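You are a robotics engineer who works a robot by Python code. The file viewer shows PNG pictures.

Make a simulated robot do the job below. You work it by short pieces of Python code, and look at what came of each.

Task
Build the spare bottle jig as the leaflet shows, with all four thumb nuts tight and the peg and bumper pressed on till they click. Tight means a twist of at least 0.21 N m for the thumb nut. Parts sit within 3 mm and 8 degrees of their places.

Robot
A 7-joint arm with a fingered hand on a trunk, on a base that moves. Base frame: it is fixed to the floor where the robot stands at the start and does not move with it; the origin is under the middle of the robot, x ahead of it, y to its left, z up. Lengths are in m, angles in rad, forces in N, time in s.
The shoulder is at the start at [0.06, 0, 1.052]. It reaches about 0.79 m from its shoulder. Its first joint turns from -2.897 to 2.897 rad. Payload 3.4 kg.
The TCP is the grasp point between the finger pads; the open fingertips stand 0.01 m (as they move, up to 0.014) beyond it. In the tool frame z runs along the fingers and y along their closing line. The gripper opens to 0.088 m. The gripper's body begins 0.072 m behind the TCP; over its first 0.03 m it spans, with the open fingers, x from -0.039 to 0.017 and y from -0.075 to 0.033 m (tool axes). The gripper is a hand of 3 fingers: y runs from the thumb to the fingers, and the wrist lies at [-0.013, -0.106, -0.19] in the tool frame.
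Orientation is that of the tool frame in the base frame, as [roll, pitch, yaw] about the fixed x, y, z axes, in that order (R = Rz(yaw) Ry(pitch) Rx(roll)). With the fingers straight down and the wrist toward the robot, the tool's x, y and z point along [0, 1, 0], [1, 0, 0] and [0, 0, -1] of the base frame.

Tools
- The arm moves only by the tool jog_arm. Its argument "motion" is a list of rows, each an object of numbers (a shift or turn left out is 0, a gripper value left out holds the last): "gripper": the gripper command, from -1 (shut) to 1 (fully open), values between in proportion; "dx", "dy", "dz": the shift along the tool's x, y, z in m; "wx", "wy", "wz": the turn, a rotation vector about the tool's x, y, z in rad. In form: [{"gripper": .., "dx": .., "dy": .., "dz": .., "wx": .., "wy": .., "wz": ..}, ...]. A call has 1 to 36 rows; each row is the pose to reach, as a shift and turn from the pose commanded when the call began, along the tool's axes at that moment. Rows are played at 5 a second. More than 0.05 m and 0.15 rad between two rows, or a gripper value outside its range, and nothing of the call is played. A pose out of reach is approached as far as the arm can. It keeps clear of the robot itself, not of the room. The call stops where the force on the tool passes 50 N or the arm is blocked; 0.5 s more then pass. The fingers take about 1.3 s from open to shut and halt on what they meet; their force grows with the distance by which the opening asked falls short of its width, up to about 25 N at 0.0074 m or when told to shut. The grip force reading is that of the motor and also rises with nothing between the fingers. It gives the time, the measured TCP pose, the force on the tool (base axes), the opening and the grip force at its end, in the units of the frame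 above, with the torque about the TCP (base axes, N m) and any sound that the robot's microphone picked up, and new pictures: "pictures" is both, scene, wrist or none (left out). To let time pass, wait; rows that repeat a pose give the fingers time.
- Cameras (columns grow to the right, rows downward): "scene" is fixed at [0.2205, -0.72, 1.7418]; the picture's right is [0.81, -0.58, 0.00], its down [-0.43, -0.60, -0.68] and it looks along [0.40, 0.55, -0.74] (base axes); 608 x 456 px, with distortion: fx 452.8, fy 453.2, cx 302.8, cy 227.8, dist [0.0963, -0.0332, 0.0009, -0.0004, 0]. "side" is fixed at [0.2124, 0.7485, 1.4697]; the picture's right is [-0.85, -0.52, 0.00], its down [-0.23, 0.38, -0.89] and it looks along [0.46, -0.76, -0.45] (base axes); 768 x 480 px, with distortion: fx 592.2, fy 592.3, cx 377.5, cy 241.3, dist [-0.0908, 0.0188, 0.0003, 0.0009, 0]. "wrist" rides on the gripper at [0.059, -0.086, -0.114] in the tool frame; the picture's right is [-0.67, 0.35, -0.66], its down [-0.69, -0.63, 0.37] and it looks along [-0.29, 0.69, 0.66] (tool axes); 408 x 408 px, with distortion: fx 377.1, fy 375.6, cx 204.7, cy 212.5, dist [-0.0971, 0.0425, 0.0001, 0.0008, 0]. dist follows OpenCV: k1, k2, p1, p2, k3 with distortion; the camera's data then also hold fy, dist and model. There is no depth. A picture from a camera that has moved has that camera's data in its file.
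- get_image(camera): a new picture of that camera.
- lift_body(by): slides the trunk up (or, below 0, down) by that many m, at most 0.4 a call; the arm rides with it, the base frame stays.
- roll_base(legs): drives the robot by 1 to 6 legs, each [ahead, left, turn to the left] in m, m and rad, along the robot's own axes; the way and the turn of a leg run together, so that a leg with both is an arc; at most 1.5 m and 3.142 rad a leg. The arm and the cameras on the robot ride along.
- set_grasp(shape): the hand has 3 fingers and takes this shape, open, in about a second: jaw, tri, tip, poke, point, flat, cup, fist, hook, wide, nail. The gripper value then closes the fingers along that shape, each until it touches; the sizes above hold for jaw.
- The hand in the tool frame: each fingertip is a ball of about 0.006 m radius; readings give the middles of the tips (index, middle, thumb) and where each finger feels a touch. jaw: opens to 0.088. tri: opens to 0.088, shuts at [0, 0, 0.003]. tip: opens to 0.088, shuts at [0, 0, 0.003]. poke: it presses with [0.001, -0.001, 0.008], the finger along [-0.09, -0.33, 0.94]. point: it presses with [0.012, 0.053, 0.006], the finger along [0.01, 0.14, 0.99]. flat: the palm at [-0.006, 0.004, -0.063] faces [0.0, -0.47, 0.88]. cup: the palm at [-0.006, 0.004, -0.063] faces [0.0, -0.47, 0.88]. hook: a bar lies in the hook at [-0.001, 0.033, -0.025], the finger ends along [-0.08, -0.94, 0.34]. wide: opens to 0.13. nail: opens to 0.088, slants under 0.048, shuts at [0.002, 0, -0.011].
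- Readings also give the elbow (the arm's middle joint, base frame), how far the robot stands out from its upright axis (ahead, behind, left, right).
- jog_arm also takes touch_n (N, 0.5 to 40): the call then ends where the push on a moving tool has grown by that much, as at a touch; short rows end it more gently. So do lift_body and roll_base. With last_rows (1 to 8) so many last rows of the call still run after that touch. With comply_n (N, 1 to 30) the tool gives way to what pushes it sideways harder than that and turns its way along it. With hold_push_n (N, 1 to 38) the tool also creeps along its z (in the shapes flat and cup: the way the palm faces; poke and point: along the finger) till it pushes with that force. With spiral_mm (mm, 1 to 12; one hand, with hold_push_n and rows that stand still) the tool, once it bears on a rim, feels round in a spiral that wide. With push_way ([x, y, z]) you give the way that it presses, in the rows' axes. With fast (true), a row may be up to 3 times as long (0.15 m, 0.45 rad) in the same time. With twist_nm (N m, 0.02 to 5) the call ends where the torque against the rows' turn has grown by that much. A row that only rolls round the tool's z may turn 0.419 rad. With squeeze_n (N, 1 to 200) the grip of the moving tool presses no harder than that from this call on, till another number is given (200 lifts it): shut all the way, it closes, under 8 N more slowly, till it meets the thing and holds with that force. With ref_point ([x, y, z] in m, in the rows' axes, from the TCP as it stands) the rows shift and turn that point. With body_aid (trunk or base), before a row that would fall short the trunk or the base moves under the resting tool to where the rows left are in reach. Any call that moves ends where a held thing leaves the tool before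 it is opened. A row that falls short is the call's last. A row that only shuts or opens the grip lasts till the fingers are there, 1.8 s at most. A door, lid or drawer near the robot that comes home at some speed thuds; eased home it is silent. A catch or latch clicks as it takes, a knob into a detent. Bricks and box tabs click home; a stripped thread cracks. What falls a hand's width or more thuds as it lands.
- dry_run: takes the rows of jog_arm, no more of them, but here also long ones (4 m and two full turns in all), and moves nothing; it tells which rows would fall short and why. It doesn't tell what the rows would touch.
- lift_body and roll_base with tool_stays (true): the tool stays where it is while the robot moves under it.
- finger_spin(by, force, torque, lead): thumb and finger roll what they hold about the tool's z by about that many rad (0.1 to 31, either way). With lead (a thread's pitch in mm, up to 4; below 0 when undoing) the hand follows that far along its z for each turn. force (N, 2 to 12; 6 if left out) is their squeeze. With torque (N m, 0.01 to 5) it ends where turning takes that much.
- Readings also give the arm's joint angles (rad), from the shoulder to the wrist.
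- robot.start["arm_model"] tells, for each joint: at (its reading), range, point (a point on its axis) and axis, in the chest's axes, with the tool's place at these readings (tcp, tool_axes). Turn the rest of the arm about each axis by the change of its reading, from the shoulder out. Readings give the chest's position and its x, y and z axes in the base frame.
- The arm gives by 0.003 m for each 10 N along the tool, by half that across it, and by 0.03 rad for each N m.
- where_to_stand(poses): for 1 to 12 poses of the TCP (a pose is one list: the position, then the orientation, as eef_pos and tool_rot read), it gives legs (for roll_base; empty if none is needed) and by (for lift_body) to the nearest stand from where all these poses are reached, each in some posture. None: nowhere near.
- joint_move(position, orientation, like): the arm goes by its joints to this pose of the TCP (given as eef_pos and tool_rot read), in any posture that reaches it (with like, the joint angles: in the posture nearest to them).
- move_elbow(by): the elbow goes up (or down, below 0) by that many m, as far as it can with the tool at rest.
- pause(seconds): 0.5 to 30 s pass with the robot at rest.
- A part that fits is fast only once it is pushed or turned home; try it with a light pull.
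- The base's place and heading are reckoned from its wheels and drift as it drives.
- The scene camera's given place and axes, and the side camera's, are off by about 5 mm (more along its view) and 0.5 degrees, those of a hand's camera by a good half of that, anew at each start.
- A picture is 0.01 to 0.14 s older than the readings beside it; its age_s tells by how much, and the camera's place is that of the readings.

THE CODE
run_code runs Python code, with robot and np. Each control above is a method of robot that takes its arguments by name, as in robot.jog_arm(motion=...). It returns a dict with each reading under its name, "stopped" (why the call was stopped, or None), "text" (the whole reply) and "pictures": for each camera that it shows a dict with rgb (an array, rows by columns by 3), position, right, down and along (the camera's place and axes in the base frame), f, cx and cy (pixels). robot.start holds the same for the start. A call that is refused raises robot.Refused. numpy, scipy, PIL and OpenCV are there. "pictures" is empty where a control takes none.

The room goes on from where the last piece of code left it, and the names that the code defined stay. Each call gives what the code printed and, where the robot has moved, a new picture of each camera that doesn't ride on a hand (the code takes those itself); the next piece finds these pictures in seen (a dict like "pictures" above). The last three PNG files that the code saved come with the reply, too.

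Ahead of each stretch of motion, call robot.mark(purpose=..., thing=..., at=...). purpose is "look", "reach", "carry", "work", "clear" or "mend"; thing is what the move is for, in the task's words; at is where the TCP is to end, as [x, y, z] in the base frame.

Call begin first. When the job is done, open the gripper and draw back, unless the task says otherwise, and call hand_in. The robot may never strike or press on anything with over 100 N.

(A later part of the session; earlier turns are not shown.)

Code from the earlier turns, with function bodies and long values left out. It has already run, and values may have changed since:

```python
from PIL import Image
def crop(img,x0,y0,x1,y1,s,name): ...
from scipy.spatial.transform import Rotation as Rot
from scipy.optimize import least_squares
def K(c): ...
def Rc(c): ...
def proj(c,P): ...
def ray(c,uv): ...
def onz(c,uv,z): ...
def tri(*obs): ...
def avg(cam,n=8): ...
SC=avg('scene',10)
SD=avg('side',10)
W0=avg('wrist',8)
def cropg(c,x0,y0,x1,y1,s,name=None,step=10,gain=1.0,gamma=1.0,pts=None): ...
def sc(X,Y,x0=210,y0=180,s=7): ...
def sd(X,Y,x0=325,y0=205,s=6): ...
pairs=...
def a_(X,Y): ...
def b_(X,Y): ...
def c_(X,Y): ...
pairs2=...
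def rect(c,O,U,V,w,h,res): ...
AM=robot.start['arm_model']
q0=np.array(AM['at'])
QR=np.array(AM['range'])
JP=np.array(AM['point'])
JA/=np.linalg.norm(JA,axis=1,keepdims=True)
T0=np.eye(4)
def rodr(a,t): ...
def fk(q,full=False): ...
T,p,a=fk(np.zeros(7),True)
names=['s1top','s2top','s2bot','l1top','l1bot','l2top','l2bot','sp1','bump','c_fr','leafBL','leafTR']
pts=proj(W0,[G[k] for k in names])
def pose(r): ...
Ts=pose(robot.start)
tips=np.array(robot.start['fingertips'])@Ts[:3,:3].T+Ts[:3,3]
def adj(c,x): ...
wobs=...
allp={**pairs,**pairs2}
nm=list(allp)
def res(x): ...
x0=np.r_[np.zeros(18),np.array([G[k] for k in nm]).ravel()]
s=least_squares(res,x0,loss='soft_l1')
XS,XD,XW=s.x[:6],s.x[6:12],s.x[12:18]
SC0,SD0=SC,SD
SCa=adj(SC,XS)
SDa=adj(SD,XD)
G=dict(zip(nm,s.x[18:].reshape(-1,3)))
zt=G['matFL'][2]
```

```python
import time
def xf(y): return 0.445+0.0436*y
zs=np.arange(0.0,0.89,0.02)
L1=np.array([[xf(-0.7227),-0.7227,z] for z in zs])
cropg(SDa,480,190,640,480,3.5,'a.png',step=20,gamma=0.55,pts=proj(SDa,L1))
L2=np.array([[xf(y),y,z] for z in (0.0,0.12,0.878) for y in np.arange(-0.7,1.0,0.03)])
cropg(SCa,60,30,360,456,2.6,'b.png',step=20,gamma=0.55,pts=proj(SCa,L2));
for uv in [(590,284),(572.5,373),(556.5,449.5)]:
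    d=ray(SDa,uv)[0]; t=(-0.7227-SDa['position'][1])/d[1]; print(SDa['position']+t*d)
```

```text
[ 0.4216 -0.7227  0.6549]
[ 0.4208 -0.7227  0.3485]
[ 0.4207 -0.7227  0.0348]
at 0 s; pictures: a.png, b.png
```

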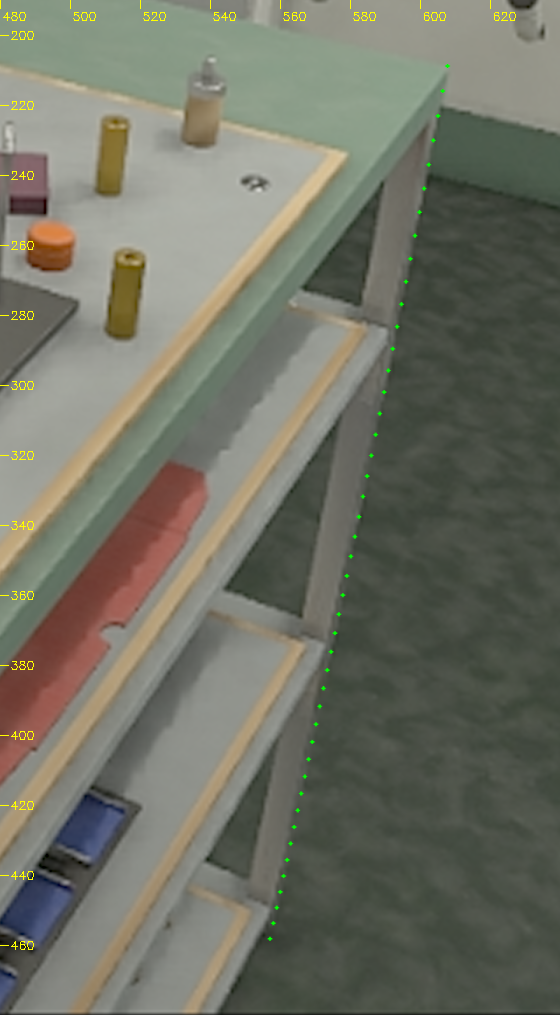

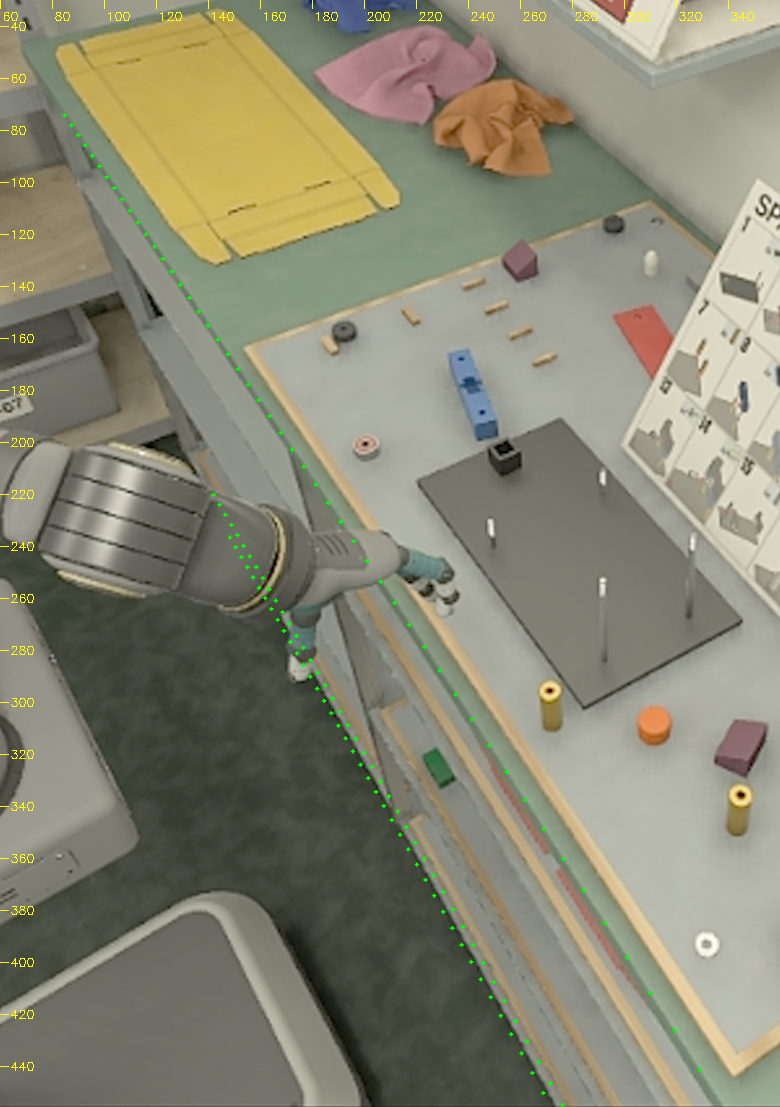

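```python
src=r'''
import numpy as np, cv2, pickle
from scipy.spatial.transform import Rotation as Rot, Slerp
ZT=0.880
def mk(p,R):
    T=np.eye(4); T[:3,:3]=R; T[:3,3]=p; return T
inv=np.linalg.inv
def Rz(a): return Rot.from_euler('z',a,degrees=True).as_matrix()
def Rx(a): return Rot.from_euler('x',a,degrees=True).as_matrix()
def Ry(a): return Rot.from_euler('y',a,degrees=True).as_matrix()
RD=np.array([[0,1,0],[1,0,0],[0,0,-1.]]).T
def ori(yaw,pitch=0,roll=0):
    "yaw: heading of tool y (deg); pitch>0: fingers point forward (wrist lower, behind); roll>0: fingers point to tool +x (wrist to tool -x)"
    return Rz(yaw)@RD@Rx(-pitch)@Ry(roll)
def yaw_of(T): return np.degrees(np.arctan2(T[1,1],T[0,1]))
def gv(w): return float(np.clip(w/0.088*2-1,-1,1))
def rowof(Tc,T,g=None):
    E=inv(Tc)@T; w=Rot.from_matrix(E[:3,:3]).as_rotvec()
    r=dict(dx=float(E[0,3]),dy=float(E[1,3]),dz=float(E[2,3]),wx=float(w[0]),wy=float(w[1]),wz=float(w[2]))
    if g is not None: r['gripper']=float(g)
    return r
def lerpT(A,B,t):
    w=Rot.from_matrix(A[:3,:3].T@B[:3,:3]).as_rotvec()
    return mk(A[:3,3]*(1-t)+B[:3,3]*t,A[:3,:3]@Rot.from_rotvec(w*t).as_matrix())
def dT(A,B): return np.linalg.norm(A[:3,3]-B[:3,3]),np.linalg.norm(Rot.from_matrix(A[:3,:3].T@B[:3,:3]).as_rotvec())
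def plan(Ta,wps,v=0.035,w=0.13,blend=0.03,v0=None,v1=None):
    W=[Ta]+list(wps); dense=[Ta]; cur=Ta
    def seg(A,B,n=25): return [lerpT(A,B,t) for t in np.linspace(0,1,n)[1:]]
    for i in range(1,len(W)):
        if i<len(W)-1 and blend>0:
            la=max(dT(W[i-1],W[i])[0],1e-6); lb=max(dT(W[i],W[i+1])[0],1e-6)
            A=lerpT(W[i],W[i-1],min(0.45,blend/la)); B=lerpT(W[i],W[i+1],min(0.45,blend/lb))
            dense+=seg(cur,A)
            dense+=[lerpT(lerpT(A,W[i],t),lerpT(W[i],B,t),t) for t in np.linspace(0,1,15)[1:]]; cur=B
        else: dense+=seg(cur,W[i]); cur=W[i]
    d=[dT(a,b) for a,b in zip(dense[:-1],dense[1:])]
    s=np.r_[0,np.cumsum([max(a/v,b/w,1e-9) for a,b in d])]; L=s[-1]
    f0=(v0 or 0.4*v)/v; f1=(v1 or 0.3*v)/v; n=1
    while True:
        st=np.array([min(1,f0*(1+0.8*k),f1*(1+0.8*(n-1-k))) for k in range(n)])
        if st.sum()>=L: break
        n+=1
    ss=np.cumsum(st)/st.sum()*L; out=[]
    for x in ss:
        j=min(max(np.searchsorted(s,x)-1,0),len(d)-1); out.append(lerpT(dense[j],dense[j+1],min(1,(x-s[j])/(s[j+1]-s[j]))))
    out[-1]=W[-1]
    return out
'''
exec(src)
class St: pass
S=St(); S.r=robot.start; S.D=np.eye(4); S.Tc=pose(robot.start); S.log=[]; S.pics=[]
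def chest(r=None):
    r=r or S.r; return S.D@mk(r['chest position'],Rot.from_matrix(np.array(r['chest axes']).T).as_matrix())
def cur(r=None): return S.D@pose(r or S.r)
def show(r=None):
    r=r or S.r; T=cur(r)
    ex={k:v for k,v in r.items() if k not in ('stopped','text','time_s','eef_pos','tool_rot','wrist_force','wrist_torque','grip_width','gripper_force','shape','fingertips','joint angles','elbow','trunk travel left (down, up)','robot x, y, heading','stands out','chest position','chest axes','pictures','arm_model')}
    print('t%.1f'%r['time_s'],'p',T[:3,3],'yaw%.1f'%yaw_of(T),'z',T[:3,2].round(3),'F',r['wrist_force'],'M',r['wrist_torque'],'w',r['grip_width'],'gf',r['gripper_force'],'q',r['joint angles'],'stop:',r['stopped'],ex)
def upd(r,Tc=None):
    S.r=r; S.log.append({k:v for k,v in r.items() if k!='pictures'})
    if Tc is not None and not r['stopped'] and dT(Tc,cur())[0]<0.004 and dT(Tc,cur())[1]<0.03: S.Tc=inv(S.D)@Tc
    else: S.Tc=pose(r)
    show(); return r
def cmd(): return S.D@S.Tc
def play(Ts,gs=None,**kw):
    Tc=cmd(); rows=[rowof(Tc,T,None if gs is None else gs[i]) for i,T in enumerate(Ts)]
    r=robot.jog_arm(motion=rows,**kw)
    return upd(r,None if any(k in kw for k in('hold_push_n','comply_n')) else Ts[-1])
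def go(wps,g=None,gfrom=0.0,v=0.035,w=0.13,blend=0.03,v0=None,v1=None,hold=0,**kw):
    if isinstance(wps,np.ndarray): wps=[wps]
    Ts=plan(cmd(),wps,v,w,blend,v0,v1)+[wps[-1]]*hold
    gs=None if g is None else [g if i>=int(gfrom*len(Ts)) else None for i in range(len(Ts))]
    while len(Ts)>36:
        r=play(Ts[:30],None if gs is None else gs[:30],**kw); Ts=Ts[30:]; gs=None if gs is None else gs[30:]
        if r['stopped']: return r
    return play(Ts,gs,**kw)
def mark(purpose,thing,at):
    at=np.array(at,float); at=at[:3,3] if at.ndim==2 else at
    robot.mark(purpose=purpose,thing=thing,at=[float(x) for x in (inv(S.D)@np.r_[at,1])[:3]])
def ik(Tw,qs,C=None,it=80,qpref=None):
    C=chest() if C is None else C; Td=inv(C)@Tw; q=np.array(qs,float)
    for k in range(it):
        T,p,a=fk(q,True); e=np.r_[Td[:3,3]-T[:3,3],0.25*Rot.from_matrix(Td[:3,:3]@T[:3,:3].T).as_rotvec()]
        J=np.r_[np.cross(a,T[:3,3]-p).T,0.25*a.T]
        Ji=J.T@np.linalg.inv(J@J.T+1e-4*np.eye(6)); dq=Ji@e
        if qpref is not None and k<it-20: dq+=(np.eye(7)-Ji@J)@(qpref-q)*0.2
        dq*=min(1,0.3/max(np.abs(dq).max(),1e-9)); q=np.clip(q+dq,QR[:,0]+0.01,QR[:,1]-0.01)
        if np.linalg.norm(e)<5e-5 and qpref is None: break
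    return q,np.linalg.norm(e)
for nme,cs,h in [('shim',[(635,487),(704,542),(1029,385),(958,338)],0.002),('bar',[(425,387),(502,432),(787,272),(708,237)],0.012),('cap',[(810,152),(848,165),(1015,73),(980,61)],0.016)]:
    Pp=onz(SDa,[b_(*c) for c in cs],ZT+h); print(nme,Pp.round(4).tolist(),[round(float(np.linalg.norm(Pp[i]-Pp[(i+1)%4])),4) for i in range(4)],Pp.mean(0))
print(ori(0),ori(0,30),ori(0,0,30))
```

```text
shim [[0.8942, 0.1736, 0.882], [0.8456, 0.1857, 0.882], [0.8099, 0.0335, 0.882], [0.8584, 0.0202, 0.882]] [0.05, 0.1564, 0.0503, 0.1575] [0.852  0.1033 0.882 ]
bar [[1.0074, 0.1786, 0.892], [0.9551, 0.1845, 0.892], [0.9459, 0.0295, 0.892], [0.9975, 0.0251, 0.892]] [0.0526, 0.1553, 0.0518, 0.1538] [0.9765 0.1044 0.892 ]
cap [[1.0093, -0.0555, 0.896], [0.9852, -0.0551, 0.896], [0.9806, -0.174, 0.896], [1.0043, -0.1756, 0.896]] [0.0241, 0.119, 0.0237, 0.1202] [ 0.9949 -0.1151  0.896 ]
[[ 0.  1.  0.]
 [ 1.  0.  0.]
 [ 0.  0. -1.]] [[ 0.     0.866  0.5  ]
 [ 1.     0.     0.   ]
 [ 0.     0.5   -0.866]] [[ 0.     1.     0.   ]
 [ 0.866  0.     0.5  ]
 [ 0.5    0.    -0.866]]
at 0 s; pictures: none, as the robot has not moved
```

```python
mark('reach','red shim plate',[0.545,-0.10,1.106])
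r=robot.roll_base(legs=[[0.1905,0.154,-0.0436]]); upd(r); print(r['text'])
def wpic(n=6):
    c=avg('wrist',n); c['r']={k:v for k,v in S.r.items() if k!='pictures'}; c['D']=S.D.copy(); S.pics.append(c); c['id']=len(S.pics)-1
    return c
W1=wpic()
cropg(W1,0,0,408,408,2.5,'a.png',step=20,pts=proj(W1,[G[k] for k in ['s1top','s1bot','s2top','s2bot','c_fl','leafBL']]))
def camT(c): return mk(c['position'],Rc(c).T)
print(inv(pose(S.r))@camT(W1)); print(inv(pose(robot.start))@camT(W0))
print(inv(chest()@fk(S.r['joint angles']))@camT(W1)); print(inv(chest(robot.start)@fk(robot.start['joint angles']))@camT(W0))
```

```text
t1.9 p [ 0.5457 -0.1007  1.1062] yaw-2.9 z [ 0.002  0.001 -1.   ] F [0.1, 0.2, -0.4] M [-0.01, 0.01, 0.02] w 0.0875 gf 0.0 q [0.674, -0.126, -0.206, 1.864, 0.543, 1.028, -1.08] stop: None {}
time_s: 1.9
eef_pos: [0.5457, -0.1007, 1.1062]
tool_rot: [3.14, -0.001, 1.521]
wrist_force: [0.1, 0.2, -0.4]
wrist_torque: [-0.01, 0.01, 0.02]
grip_width: 0.0875
gripper_force: 0.0
shape: jaw
fingertips: [[0.0054, 0.049, 0.0021], [-0.0089, 0.0502, 0.0037], [0.0003, -0.0499, 0.0006]]
joint angles: [0.674, -0.126, -0.206, 1.864, 0.543, 1.028, -1.08]
elbow: [0.2521, 0.1441, 1.3153]
trunk travel left (down, up): [-0.525, 0.065]
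robot x, y, heading: [0.1974, 0.1491, -0.049]
stands out: [0.424, 0.266, 0.279, 0.296]
chest position: [0.1948, 0.1508, 1.0516]
chest axes: [[0.9988, -0.0486, 0.0011], [0.0486, 0.9988, 0.0001], [-0.0011, 0.0, 1.0]]
[[-0.6685 -0.6873 -0.2842  0.059 ]
 [ 0.35   -0.6279  0.6952 -0.0868]
 [-0.6562  0.3653  0.6603 -0.113 ]
 [ 0.      0.      0.      1.    ]]
[[-0.6686 -0.6863 -0.2863  0.0574]
 [ 0.3474 -0.6287  0.6958 -0.0848]
 [-0.6575  0.3657  0.6587 -0.1137]
 [ 0.      0.      0.      1.    ]]
[[-0.6692 -0.6868 -0.2837  0.0581]
 [ 0.3494 -0.6278  0.6955 -0.0863]
 [-0.6558  0.3663  0.6601 -0.1131]
 [ 0.      0.      0.      1.    ]]
[[-0.669  -0.6866 -0.2847  0.058 ]
 [ 0.3495 -0.6286  0.6948 -0.0861]
 [-0.656   0.3653  0.6605 -0.1141]
 [ 0.      0.      0.      1.    ]]
at 2 s; pictures: scene, side, a.png
```

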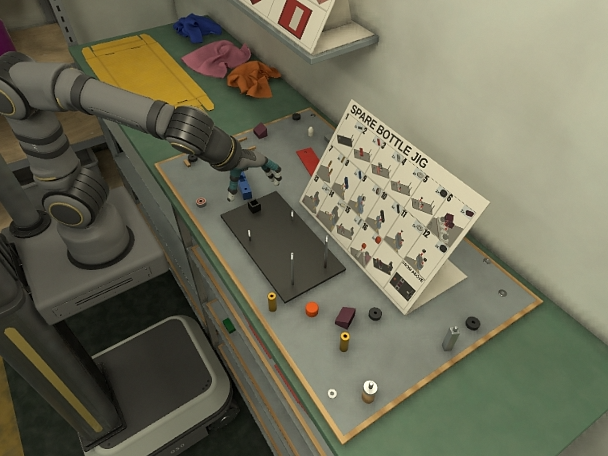

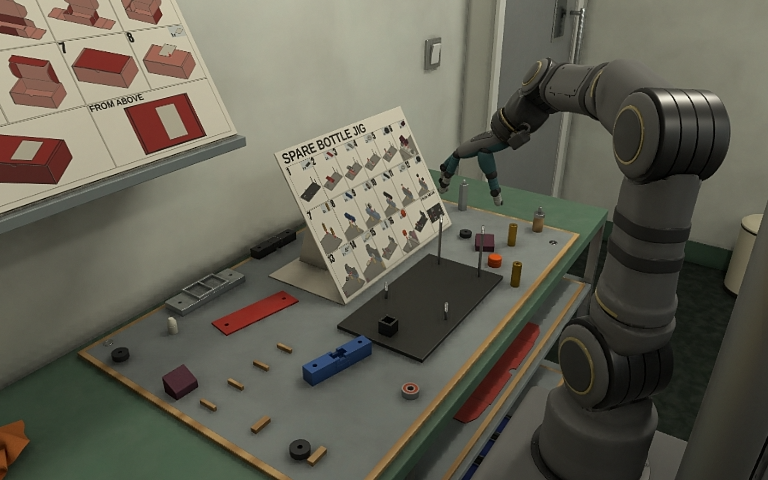

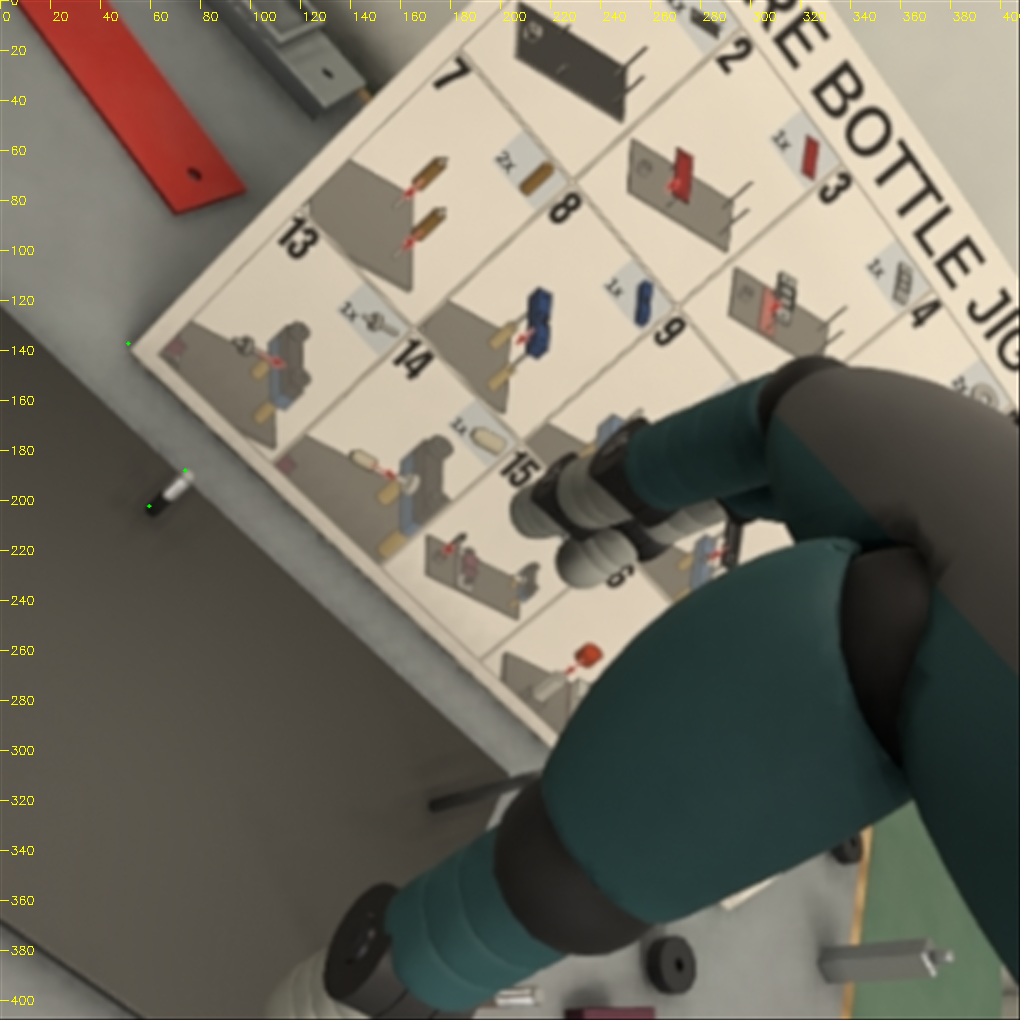

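```python
LU=G['leafTR']-G['leafTL']; LW=np.linalg.norm(LU); LU/=LW
LV=G['leafBL']-G['leafTL']; LH=np.linalg.norm(LV); LV/=LH
W1b=avg('wrist',20); W1['f32']=(W1['f32']*6+W1b['f32']*20)/26
im=rect(adj(W1,XW*0),G['leafTL']+LV*0.03,LU,LV,0.23,0.27,0.0002); Image.fromarray(im).save('a.png')
cropg(W1,40,100,220,260,6.5,'b.png',step=20)
cropg(W1,0,0,170,110,7,'c.png',step=20);
```

```text
at 2 s; pictures: a.png, b.png, c.png
```

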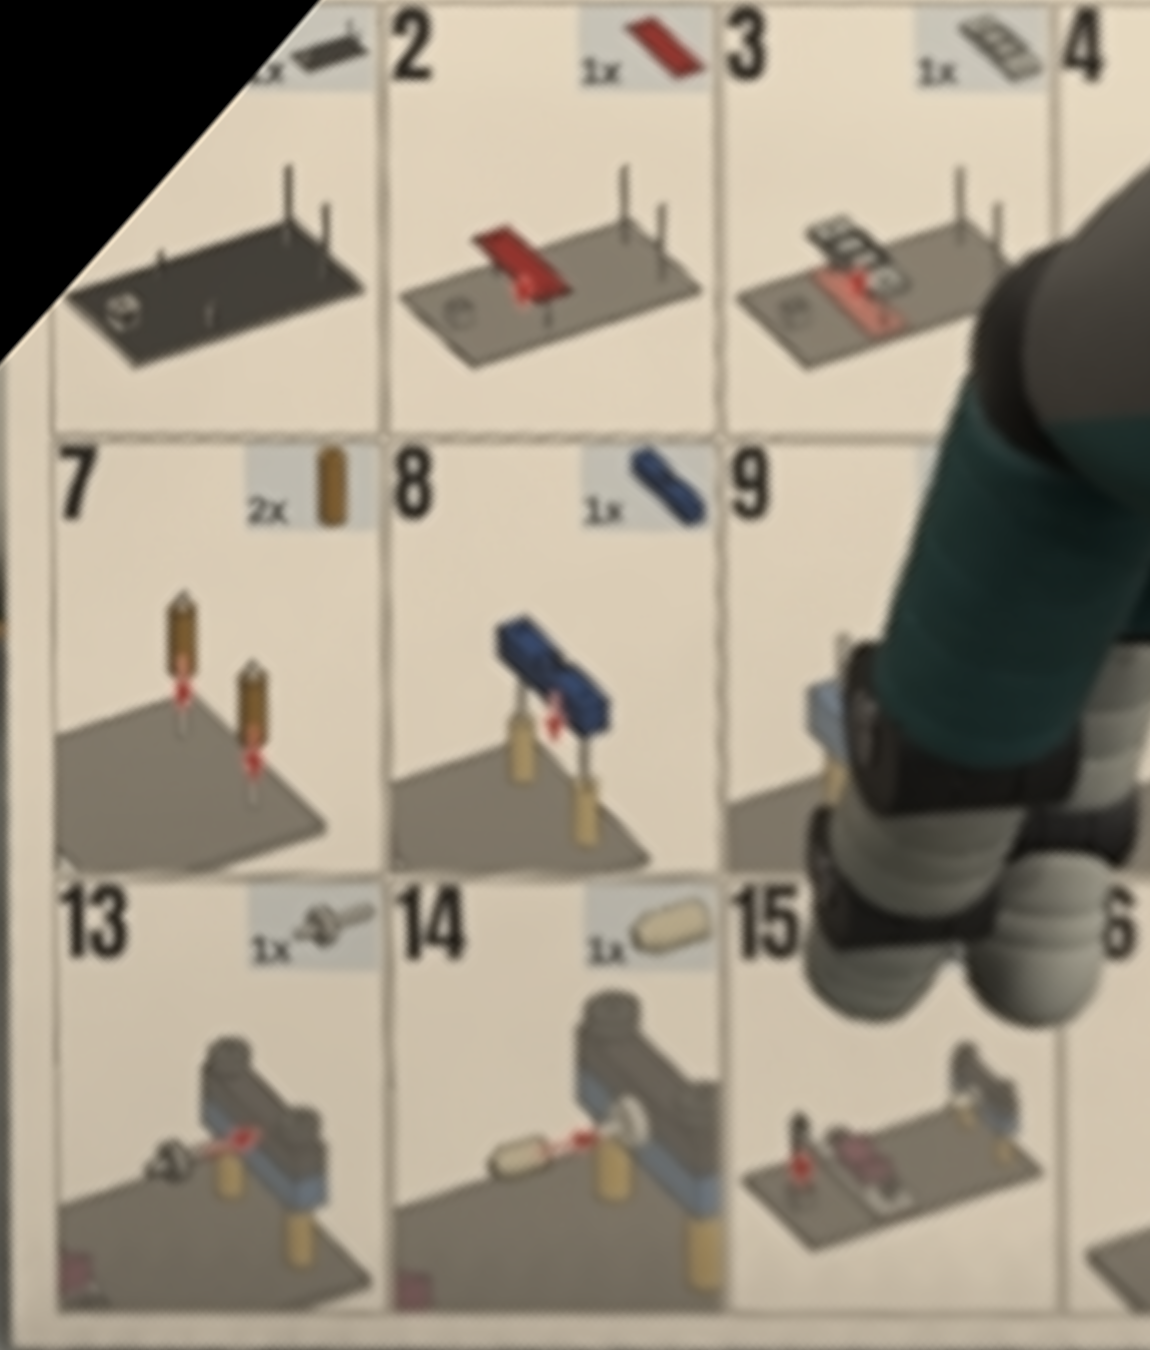

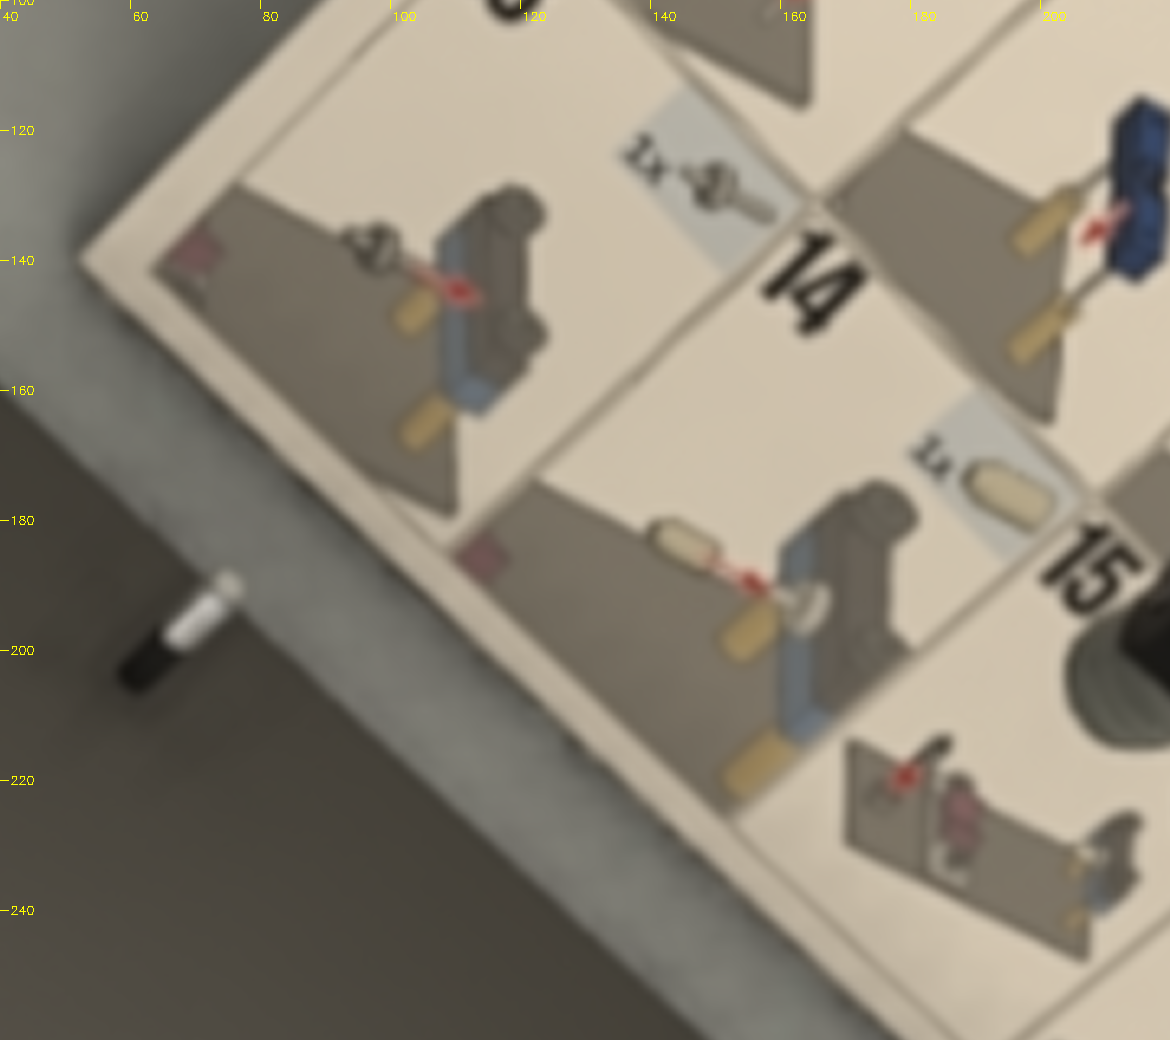

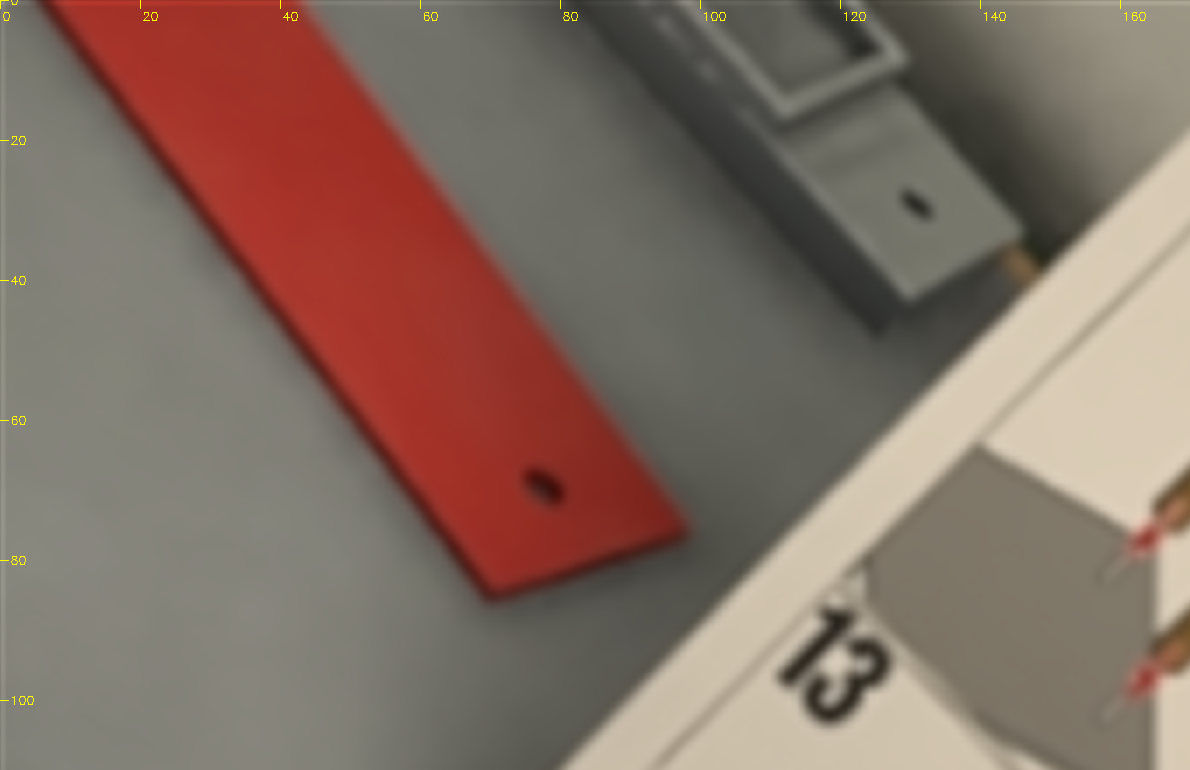

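```python
Xs=[inv(pose(S.r))@camT(W1),inv(pose(robot.start))@camT(W0),inv(chest()@fk(S.r['joint angles']))@camT(W1),inv(chest(robot.start)@fk(robot.start['joint angles']))@camT(W0)]
XN=mk(np.mean([x[:3,3] for x in Xs],0),Rot.from_matrix([x[:3,:3] for x in Xs]).mean().as_matrix()); print(XN)
S.stand=1; W0['stand']=0; W1['stand']=1; S.pics=[W0,W1]; W0['id']=0; W1['id']=1; W0['r']={k:v for k,v in robot.start.items() if k!='pictures'}
S.Dp={0:np.zeros(3),1:np.zeros(3)}; S.Xw=np.zeros(6); S.XS=XS.copy(); S.XD=XD.copy(); S.xs=[]
PIV=np.array([0.6,-0.1,0])
def Dm(d): return mk(PIV+[d[0],d[1],0],Rz(np.degrees(d[2])))@mk(-PIV,np.eye(3))
def Xm(x): return mk(x[:3],Rot.from_rotvec(x[3:]).as_matrix())
def setT(c,T):
    c=dict(c); c['position']=T[:3,3]; c['right'],c['down'],c['along']=T[:3,:3].T; return c
def wc(c,Dp=None,Xw=None):
    if isinstance(c,int): c=S.pics[c]
    return setT(c,Dm((Dp or S.Dp)[c['stand']])@camT(c)@Xm(S.Xw if Xw is None else Xw))
def toolT(c):
    if isinstance(c,int): c=S.pics[c]
    return Dm(S.Dp[c['stand']])@camT(c)@inv(XN)
def tc(c):
    if isinstance(c,int): c=S.pics[c]
    return setT(c,XN@Xm(S.Xw))
def fx(cam,n=6):
    c=avg(cam,n); return adj(c,S.XS if cam=='scene' else S.XD)
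OBS=[]
for k,(a,b) in allp.items(): OBS+= [('S',k,a,0.4),('D',k,b,0.4)]
for k,v in wobs.items(): OBS.append((0,k,np.array(v)/4.5,0.6))
OBS+=[('D','redhole2',b_(961,374),0.4),('D','greyh2',b_(720,268),0.4),('D','shimC3',b_(1029,385),0.5),('D','shimC4',b_(958,338),0.5)]
G['shimC3']=np.array([0.81,0.0335,0.882]); G['shimC4']=np.array([0.858,0.02,0.882])
OBS+=[(1,'leafBL',(40+78/6.5,100+259/6.5),0.6),(1,'s2top',(40+229/6.5,100+583/6.5),0.6),(1,'s2bot',(40+133/6.5,100+679/6.5),0.6),(1,'redhole2',(543/7,487/7),0.4),(1,'greyh2',(917/7,203/7),0.4),
 (1,'shimC3',(492/7,592/7),0.6),(1,'shimC4',(690/7,527/7),0.6),(1,'l2bot',(436/2.5,805/2.5),0.8),(1,'nutMR',(679/2.5,965/2.5),0.6),(1,'posttop',(949/2.5,957/2.5),0.8)]
LEVEL=[['c_nl','c_fl','c_fr','c_nr','s1bot','s2bot','l1bot','l2bot'],['matFL','matNR'],['nutFL','nutNL','nutMR'],['washFL','washNR'],['sp1','sp2'],['l1top','l2top'],['s1top','s2top'],['leafTL','leafTR'],['leafBL','leafBR'],['redhole1','redhole2','shimC3','shimC4']]
VERT=[(k+'top',k+'bot') for k in ('s1','s2','l1','l2')]
EXTRA=[]   # functions (P,Dp,Xw)->residual array
TIPO=[(tips[:2].copy(),np.array([[214.2,204.9],[232.9,224.9]]))]
def BA(verbose=True):
    nm=sorted({o[1] for o in OBS}); ix={k:i for i,k in enumerate(nm)}; st=sorted(k for k in S.Dp if k>0)
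    cams={}
    for o in OBS: cams.setdefault(o[0],[]).append(o)
    cd={k:(np.array([ix[o[1]] for o in v]),np.array([o[2] for o in v],float),np.array([o[3] for o in v])[:,None]) for k,v in cams.items()}
    n0=18+3*len(st)
    def un(x):
        Dp={0:np.zeros(3)}; Dp.update({k:x[18+3*i:21+3*i] for i,k in enumerate(st)}); return Dp,x[n0:].reshape(-1,3)
    def res(x,rep=False):
        Dp,A=un(x); P=dict(zip(nm,A)); cs=adj(SC0,x[:6]); cD=adj(SD0,x[6:12]); Xw=x[12:18]
        r=[x[:3]/0.005,x[3:6]/0.007,x[6:9]/0.005,x[9:12]/0.007,x[12:15]/0.002,x[15:18]/0.004]
        for k in st: r.append((Dp[k]-Dp[k-1])/[0.008,0.008,0.015])
        for k,(i,uv,sg) in cd.items():
            c=cs if k=='S' else cD if k=='D' else wc(k,Dp,Xw); e=proj(c,A[i])-uv; r.append((e/sg).ravel())
            if rep:
                for j,ee,s_ in zip(i,e,sg):
                    if np.abs(ee).max()>2.5*s_[0]: print('  big',k,nm[j],ee.round(1))
        r.append(((proj(cs,tips[1:])-[[230.7,264.5],[175,288.2]])/0.7).ravel())
        r.append(((proj(cD,tips[[0,2]])-[[571.2,186.6],[631.2,198.0]])/0.7).ravel())
        r.append(((proj(setT(W0,XN@Xm(Xw)),np.array(robot.start['fingertips'])[:2])-[[214.2,204.9],[232.9,224.9]])/2.5).ravel())
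        for grp in LEVEL:
            z=np.array([P[k][2] for k in grp if k in P])
            if len(z)>1: r.append((z-z.mean())/0.0004)
        for a,b in VERT: r.append((P[a]-P[b])[:2]/0.0005)
        for f in EXTRA: r.append(np.atleast_1d(f(P,Dp,Xw)).ravel())
        r.append(((A-A0)/0.05).ravel())
        return np.concatenate(r)
    A0=np.array([G[k] for k in nm])
    x0=np.r_[S.XS,S.XD,S.Xw,np.concatenate([S.Dp[k] for k in st]),A0.ravel()]
    s=least_squares(res,x0,loss='soft_l1',x_scale=0.001,max_nfev=25); x=s.x
    S.XS,S.XD,S.Xw=x[:6],x[6:12],x[12:18]; S.Dp,A=un(x); G.update(dict(zip(nm,A))); S.D=Dm(S.Dp[S.stand])
    global SCa,SDa
    SCa=adj(SC0,S.XS); SDa=adj(SD0,S.XD)
    if verbose: res(x,True); print('cost %.1f'%s.cost,'Xw',S.Xw,'D',S.Dp[S.stand])
def wpic(n=6):
    c=avg('wrist',n); c['r']={k:v for k,v in S.r.items() if k!='pictures'}; c['stand']=S.stand; S.pics.append(c); c['id']=len(S.pics)-1; print('pic',c['id'])
    return c
def cur(r=None): return S.D@S.Tm
def upd(r,Tc=None):
    S.r=r; S.log.append({k:v for k,v in r.items() if k!='pictures'})
    c=robot.get_image(camera='wrist')['pictures']['wrist']; S.Tm=camT(c)@inv(XN); S.xs.append(inv(pose(r))@camT(c)); S.last=c
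    if Tc is not None and not r['stopped'] and dT(Tc,cur())[0]<0.004 and dT(Tc,cur())[1]<0.03: S.Tc=inv(S.D)@Tc
    else: S.Tc=S.Tm.copy()
    show(); return r
S.Tm=camT(W1)@inv(XN); S.Tc=S.Tm.copy()
BA()
for k in ['s1top','s2top','s1bot','l1top','l2top','redhole1','redhole2','shimC3','shimC4','greyh2','matFL','washFL']: print(k,G[k])
print(np.linalg.norm(G['shimC3']-G['shimC4']),np.linalg.norm(G['redhole1']-G['redhole2']),np.linalg.norm(G['s1top']-G['s2top']))
```

```text
[[-0.6688 -0.6867 -0.2847  0.0581]
 [ 0.3491 -0.6282  0.6953 -0.086 ]
 [-0.6564  0.3657  0.6599 -0.1135]
 [ 0.      0.      0.      1.    ]]
cost 29.5 Xw [ 0.0014 -0.0034 -0.0009 -0.0039 -0.0016  0.0012] D [-0.0006  0.      0.0054]
s1top [ 0.5483 -0.0438  0.9247]
s2top [ 0.6716 -0.0495  0.9246]
s1bot [ 0.5483 -0.0439  0.8899]
l1top [ 0.5579 -0.2141  0.9999]
l2top [ 0.6474 -0.2183  0.9999]
redhole1 [0.868  0.1627 0.8844]
redhole2 [0.8372 0.0434 0.8844]
shimC3 [0.8089 0.0345 0.8844]
shimC4 [0.8566 0.0225 0.8845]
greyh2 [0.9711 0.0442 0.8943]
matFL [1.0253 0.352  0.8786]
washFL [1.0031 0.3075 0.8805]
0.0492463180749941 0.12316439035795322 0.12344105665467944
at 2 s; pictures: none, as the robot has not moved
```

```python
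from scipy.spatial import cKDTree
def gridp(O,U,V,d=0.006):
    O,U,V=map(np.array,(O,U,V)); a,b=np.meshgrid(np.linspace(0,1,int(np.linalg.norm(U)/d)+2),np.linspace(0,1,int(np.linalg.norm(V)/d)+2))
    return O+a.reshape(-1,1)*U+b.reshape(-1,1)*V
def col(p,z0,z1,r):
    return np.array([[p[0]+r*np.cos(a),p[1]+r*np.sin(a),z] for z in np.arange(z0,z1+1e-4,0.004) for a in np.arange(0,6.28,0.785)])
OB={'leaf':gridp(G['leafTL'],G['leafTR']-G['leafTL'],G['leafBL']-G['leafTL']),
 'shelf':np.r_[gridp([0.835,0.10,1.193],[0.22,-0.01,0],[0.02,0.5,0],0.012),gridp([0.835,0.10,1.193],[0.1,0,0.3],[0.02,0.5,0],0.012)],
 'wall':gridp([xf(-0.7)+0.595,-0.7,0.88],[0.0436*1.3,1.3,0],[0,0,0.4],0.015),
 'l1':col(G['l1top'],0.89,1.002,0.003),'l2':col(G['l2top'],0.89,1.002,0.003),'s1':col(G['s1top'],0.89,0.926,0.003),'s2':col(G['s2top'],0.89,0.926,0.003),
 'post':col(G['posttop'],0.88,0.962,0.012),'peg':col(G['pegtop'],0.88,0.912,0.008),'sock':col(G['sock'],0.89,0.916,0.017),'sp1':col(G['sp1'],0.88,0.93,0.008),'sp2':col(G['sp2'],0.88,0.93,0.008),'spindle':col(G['spindletop'],0.88,0.94,0.012),'wedgeL':col(G['wedgeL'],0.88,0.908,0.024)}
KD={}
def spheres(q,C,w=0.05):
    T,p,a=fk(q,True); f=lambda x:(C@np.r_[x,1])[:3]; T=C@T; p=np.array([f(x) for x in p]); out=[]
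    for t in np.linspace(0,1,7): out.append((p[1]*(1-t)+p[3]*t,0.058,'upper'))
    for t in np.linspace(0,1,4): out.append((p[3]*(1-t)+p[4]*t,0.055,'elbow'))
    for t in np.linspace(0,1,8): out.append((p[4]*(1-t)+p[5]*t,0.045,'fore'))
    out.append((p[5],0.052,'wrist'))
    for t in (0.5,1.0,1.2): out.append((p[5]*(1-t)+p[6]*t,0.042,'flange'))
    return out+hand(T,w)
def hand(T,w=0.05):
    g=lambda x:T[:3,:3]@x+T[:3,3]; h=w/2+0.006
    return [(g([0.066,-0.1,-0.128]),0.03,'cam'),(g([-0.008,-0.035,-0.1]),0.03,'palm'),(g([-0.006,-0.005,-0.078]),0.022,'palm'),(g([-0.004,0.018,-0.06]),0.018,'knuckle'),(g([0,h*0.6+0.02,-0.03]),0.014,'finger'),(g([0.0,-0.03,-0.06]),0.017,'thumb'),(g([0,-h*0.7-0.012,-0.028]),0.01,'thumb')]
def clear(sp,skip=()):
    P=np.array([s[0] for s in sp]); R=np.array([s[1] for s in sp]); out=[]
    for k,v in OB.items():
        if k in skip: continue
        if k not in KD or KD[k][0] is not v: KD[k]=(v,cKDTree(v))
        d=KD[k][1].query(P)[0]-R; i=d.argmin(); out.append((round(float(d[i]),3),k,sp[i][2]))
    d=np.where(P[:,0]+R>xf(P[:,1]),P[:,2]-R-ZT,1); i=d.argmin(); out.append((round(float(d[i]),3),'table',sp[i][2]))
    return sorted(out)
def check(wps,w=0.05,skip=(),q=None,T0_=None,C=None,blend=0.03):
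    if isinstance(wps,np.ndarray): wps=[wps]
    Ts=plan(cmd() if T0_ is None else T0_,wps,blend=blend); q=np.array(S.r['joint angles'] if q is None else q); C=chest() if C is None else C; best={}; em=0
    for i,T in enumerate(Ts):
        q,e=ik(T,q,C,30); em=max(em,e)
        for d,k,pn in clear(spheres(q,C,w),skip):
            if k not in best or d<best[k][0]: best[k]=(d,k,pn,i)
    print('rows',len(Ts),'ikerr %.4f'%em,'q',q.round(2),sorted(best.values())[:4]); return q
def dry(wps,**kw):
    if isinstance(wps,np.ndarray): wps=[wps]
    Ts=plan(cmd(),wps,**kw); Ts=Ts if len(Ts)<=36 else Ts[1::2]+[Ts[-1]]
    r=robot.dry_run(motion=[rowof(cmd(),T) for T in Ts]); print(r['text'])
shc=(G['redhole1']+G['redhole2'])/2; dd=G['redhole1']-G['redhole2']; yw=np.degrees(np.arctan2(dd[1],dd[0]))-90; print(shc,yw)
Tpre=mk([shc[0],shc[1],0.925],ori(yw))
wps=[mk([0.74,0.09,1.0],ori(-11)),Tpre]
check(wps,0.088); dry(wps)
mark('reach','red shim plate',Tpre)
r=robot.set_grasp(shape='nail'); upd(r); print(r['fingertips'])
go(wps,g=gv(0.060),blend=0.08); print(S.r['fingertips'])
c=wpic(); cropg(wc(c),0,0,408,408,2.5,'a.png',step=20,pts=proj(wc(c),[G[k] for k in ['redhole1','redhole2','shimC3','shimC4','greyh2']]));
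```

```text
[0.8526 0.103  0.8844] -14.487147171219334
rows 15 ikerr 0.0000 q [ 0.07  0.74  0.09  1.29 -0.36  0.5   0.45] [(0.061, 'table', 'finger', 14), (0.065, 'leaf', 'finger', 7), (0.066, 'shelf', 'wrist', 14), (0.123, 'peg', 'finger', 14)]
every row is in reach
fingertips at the last pose, as now bent (base frame): [[0.903, 0.094, 0.923], [0.901, 0.081, 0.922], [0.806, 0.115, 0.924]]
t2.8 p [ 0.5447 -0.0997  1.1056] yaw-2.5 z [ 0.001  0.001 -1.   ] F [-0.3, 0.7, -0.6] M [-0.02, -0.02, -0.01] w 0.0882 gf 0.0 q [0.674, -0.127, -0.206, 1.864, 0.543, 1.028, -1.08] stop: None {}
[[0.0015, 0.0497, 0.0018], [-0.0076, -0.0025, -0.0349], [0.0003, -0.0499, 0.0006]]
t6.3 p [0.8538 0.1037 0.9258] yaw-14.5 z [-0.004 -0.001 -1.   ] F [-0.6, -0.1, 0.4] M [0.01, 0.01, -0.02] w 0.0599 gf 0.0 q [0.035, 0.74, 0.028, 1.286, -0.283, 0.497, 0.394] stop: None {"joints allow a turn about the tool's z of": [1.047, -1.222]}
[[0.0003, 0.0362, -0.0037], [-0.0061, -0.0029, -0.0404], [0.0006, -0.0378, -0.0045]]
pic 2
at 6 s; pictures: scene, side, a.png
```

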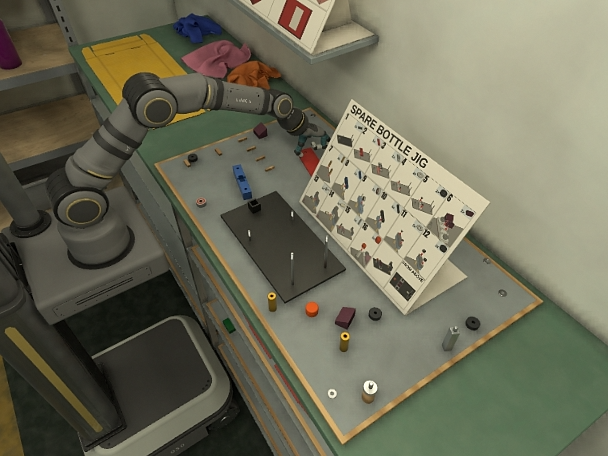

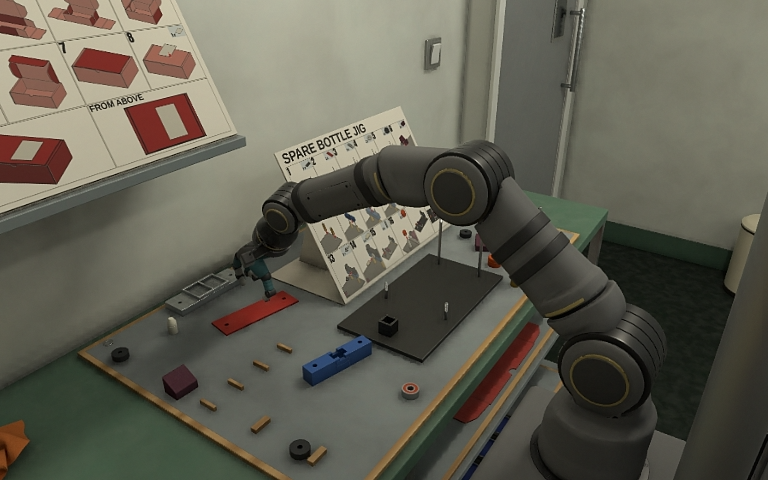

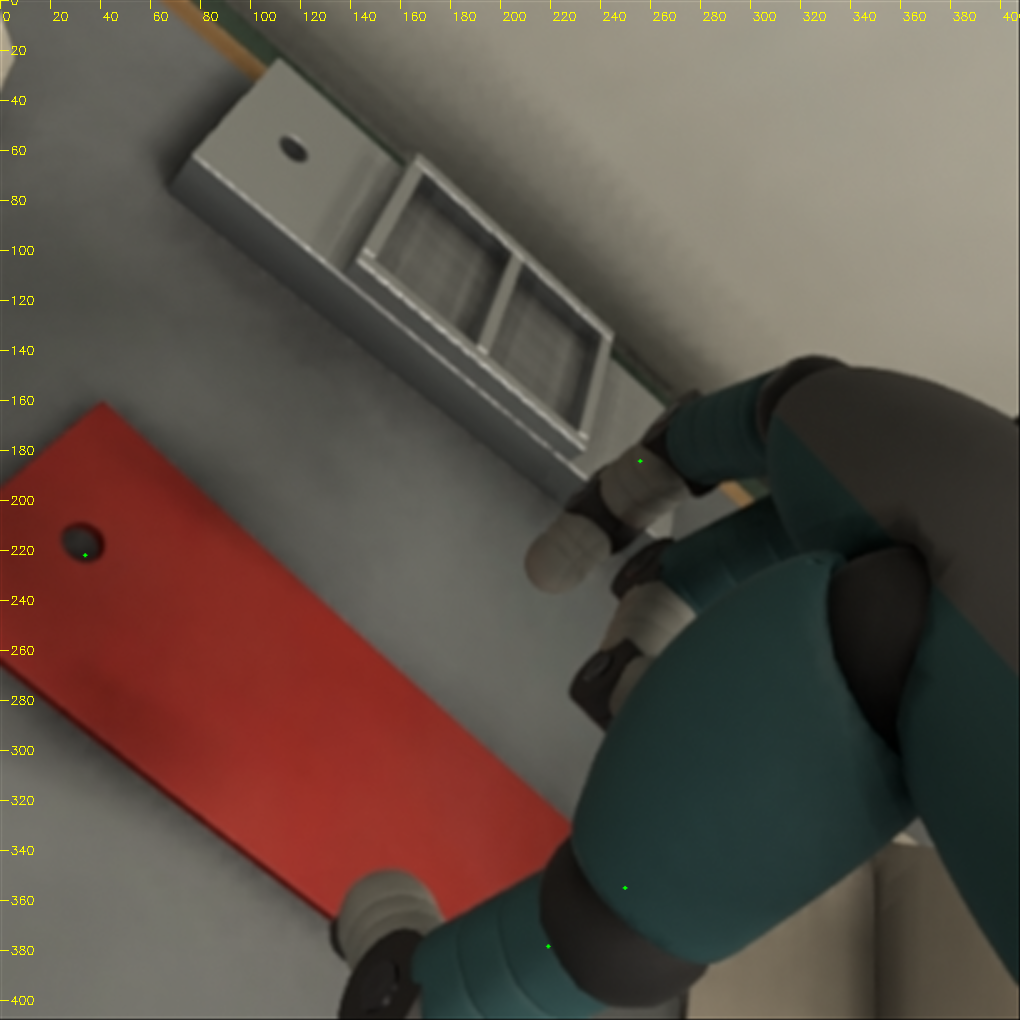

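```python
def zoom(c,items,half=22,s=8,name='a.png',gamma=0.8,cols=4):
    "items: list of (label,uv); tiles centred on round(uv)"
    tiles=[]
    for lab,uv in items:
        x,y=int(round(uv[0])),int(round(uv[1])); im=cropg(c,x-half,y-half,x+half,y+half,s,None,step=5,gamma=gamma,pts=[uv])
        cv2.putText(im,str(lab),(40,im.shape[0]-8),0,0.55,(0,255,255),1); tiles.append(im)
    while len(tiles)%cols and len(tiles)>cols: tiles.append(np.zeros_like(tiles[0]))
    im=np.vstack([np.hstack(tiles[i:i+cols]) for i in range(0,len(tiles),cols)]); Image.fromarray(im).save(name)
def blob(c,uv,r,dark=True,chan=None,frac=0.5):
    img=c['f32']; g=img.mean(2) if chan is None else chan(img)
    s=6; x0,y0=uv[0]-r,uv[1]-r; M=np.array([[s,0,-s*x0],[0,s,-s*y0]],float); g=cv2.warpAffine(g.astype(np.float32),M,(int(2*r*s),int(2*r*s)),flags=cv2.INTER_CUBIC,borderMode=cv2.BORDER_REPLICATE)
    if not dark: g=-g
    n=g.shape[0]; bg=np.median(np.r_[g[0],g[-1],g[:,0],g[:,-1]]); cc=g[n//3:2*n//3,n//3:2*n//3]; fg=np.percentile(cc,15)
    m=(g<fg+(bg-fg)*frac).astype(np.uint8); k,lab,st,ce=cv2.connectedComponentsWithStats(m)
    i=1+np.argmin(np.linalg.norm(ce[1:]-n/2,axis=1)-0.3*np.sqrt(st[1:,4]))
    cn=max(cv2.findContours((lab==i).astype(np.uint8),0,1)[0],key=len); e=cv2.fitEllipse(cn)
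    return np.array([x0+e[0][0]/s,y0+e[0][1]/s]),np.array(e[1])/s
c=S.pics[2]
h=blob(c,(33,217),15,chan=lambda i:i[...,0]-i[...,1]); print(h)
ft=np.array(S.r['fingertips']); tp=proj(tc(c),ft); print(tp)
zoom(c,[('hole',h[0]),('C1',(41,161)),('gh1',(117.5,59.5)),('gc1',(77.5,62.5)),('gc2',(111,23.5)),('gb1',(67,74)),('index',tp[0]),('thumb',tp[2])],half=25,s=7)
```

```text
(array([ 32.5473, 217.377 ]), array([12.9168, 16.6943]))
[[222.3244 224.9453]
 [273.0698 276.6371]
 [152.4476 368.5905]]
at 6 s; pictures: a.png
```

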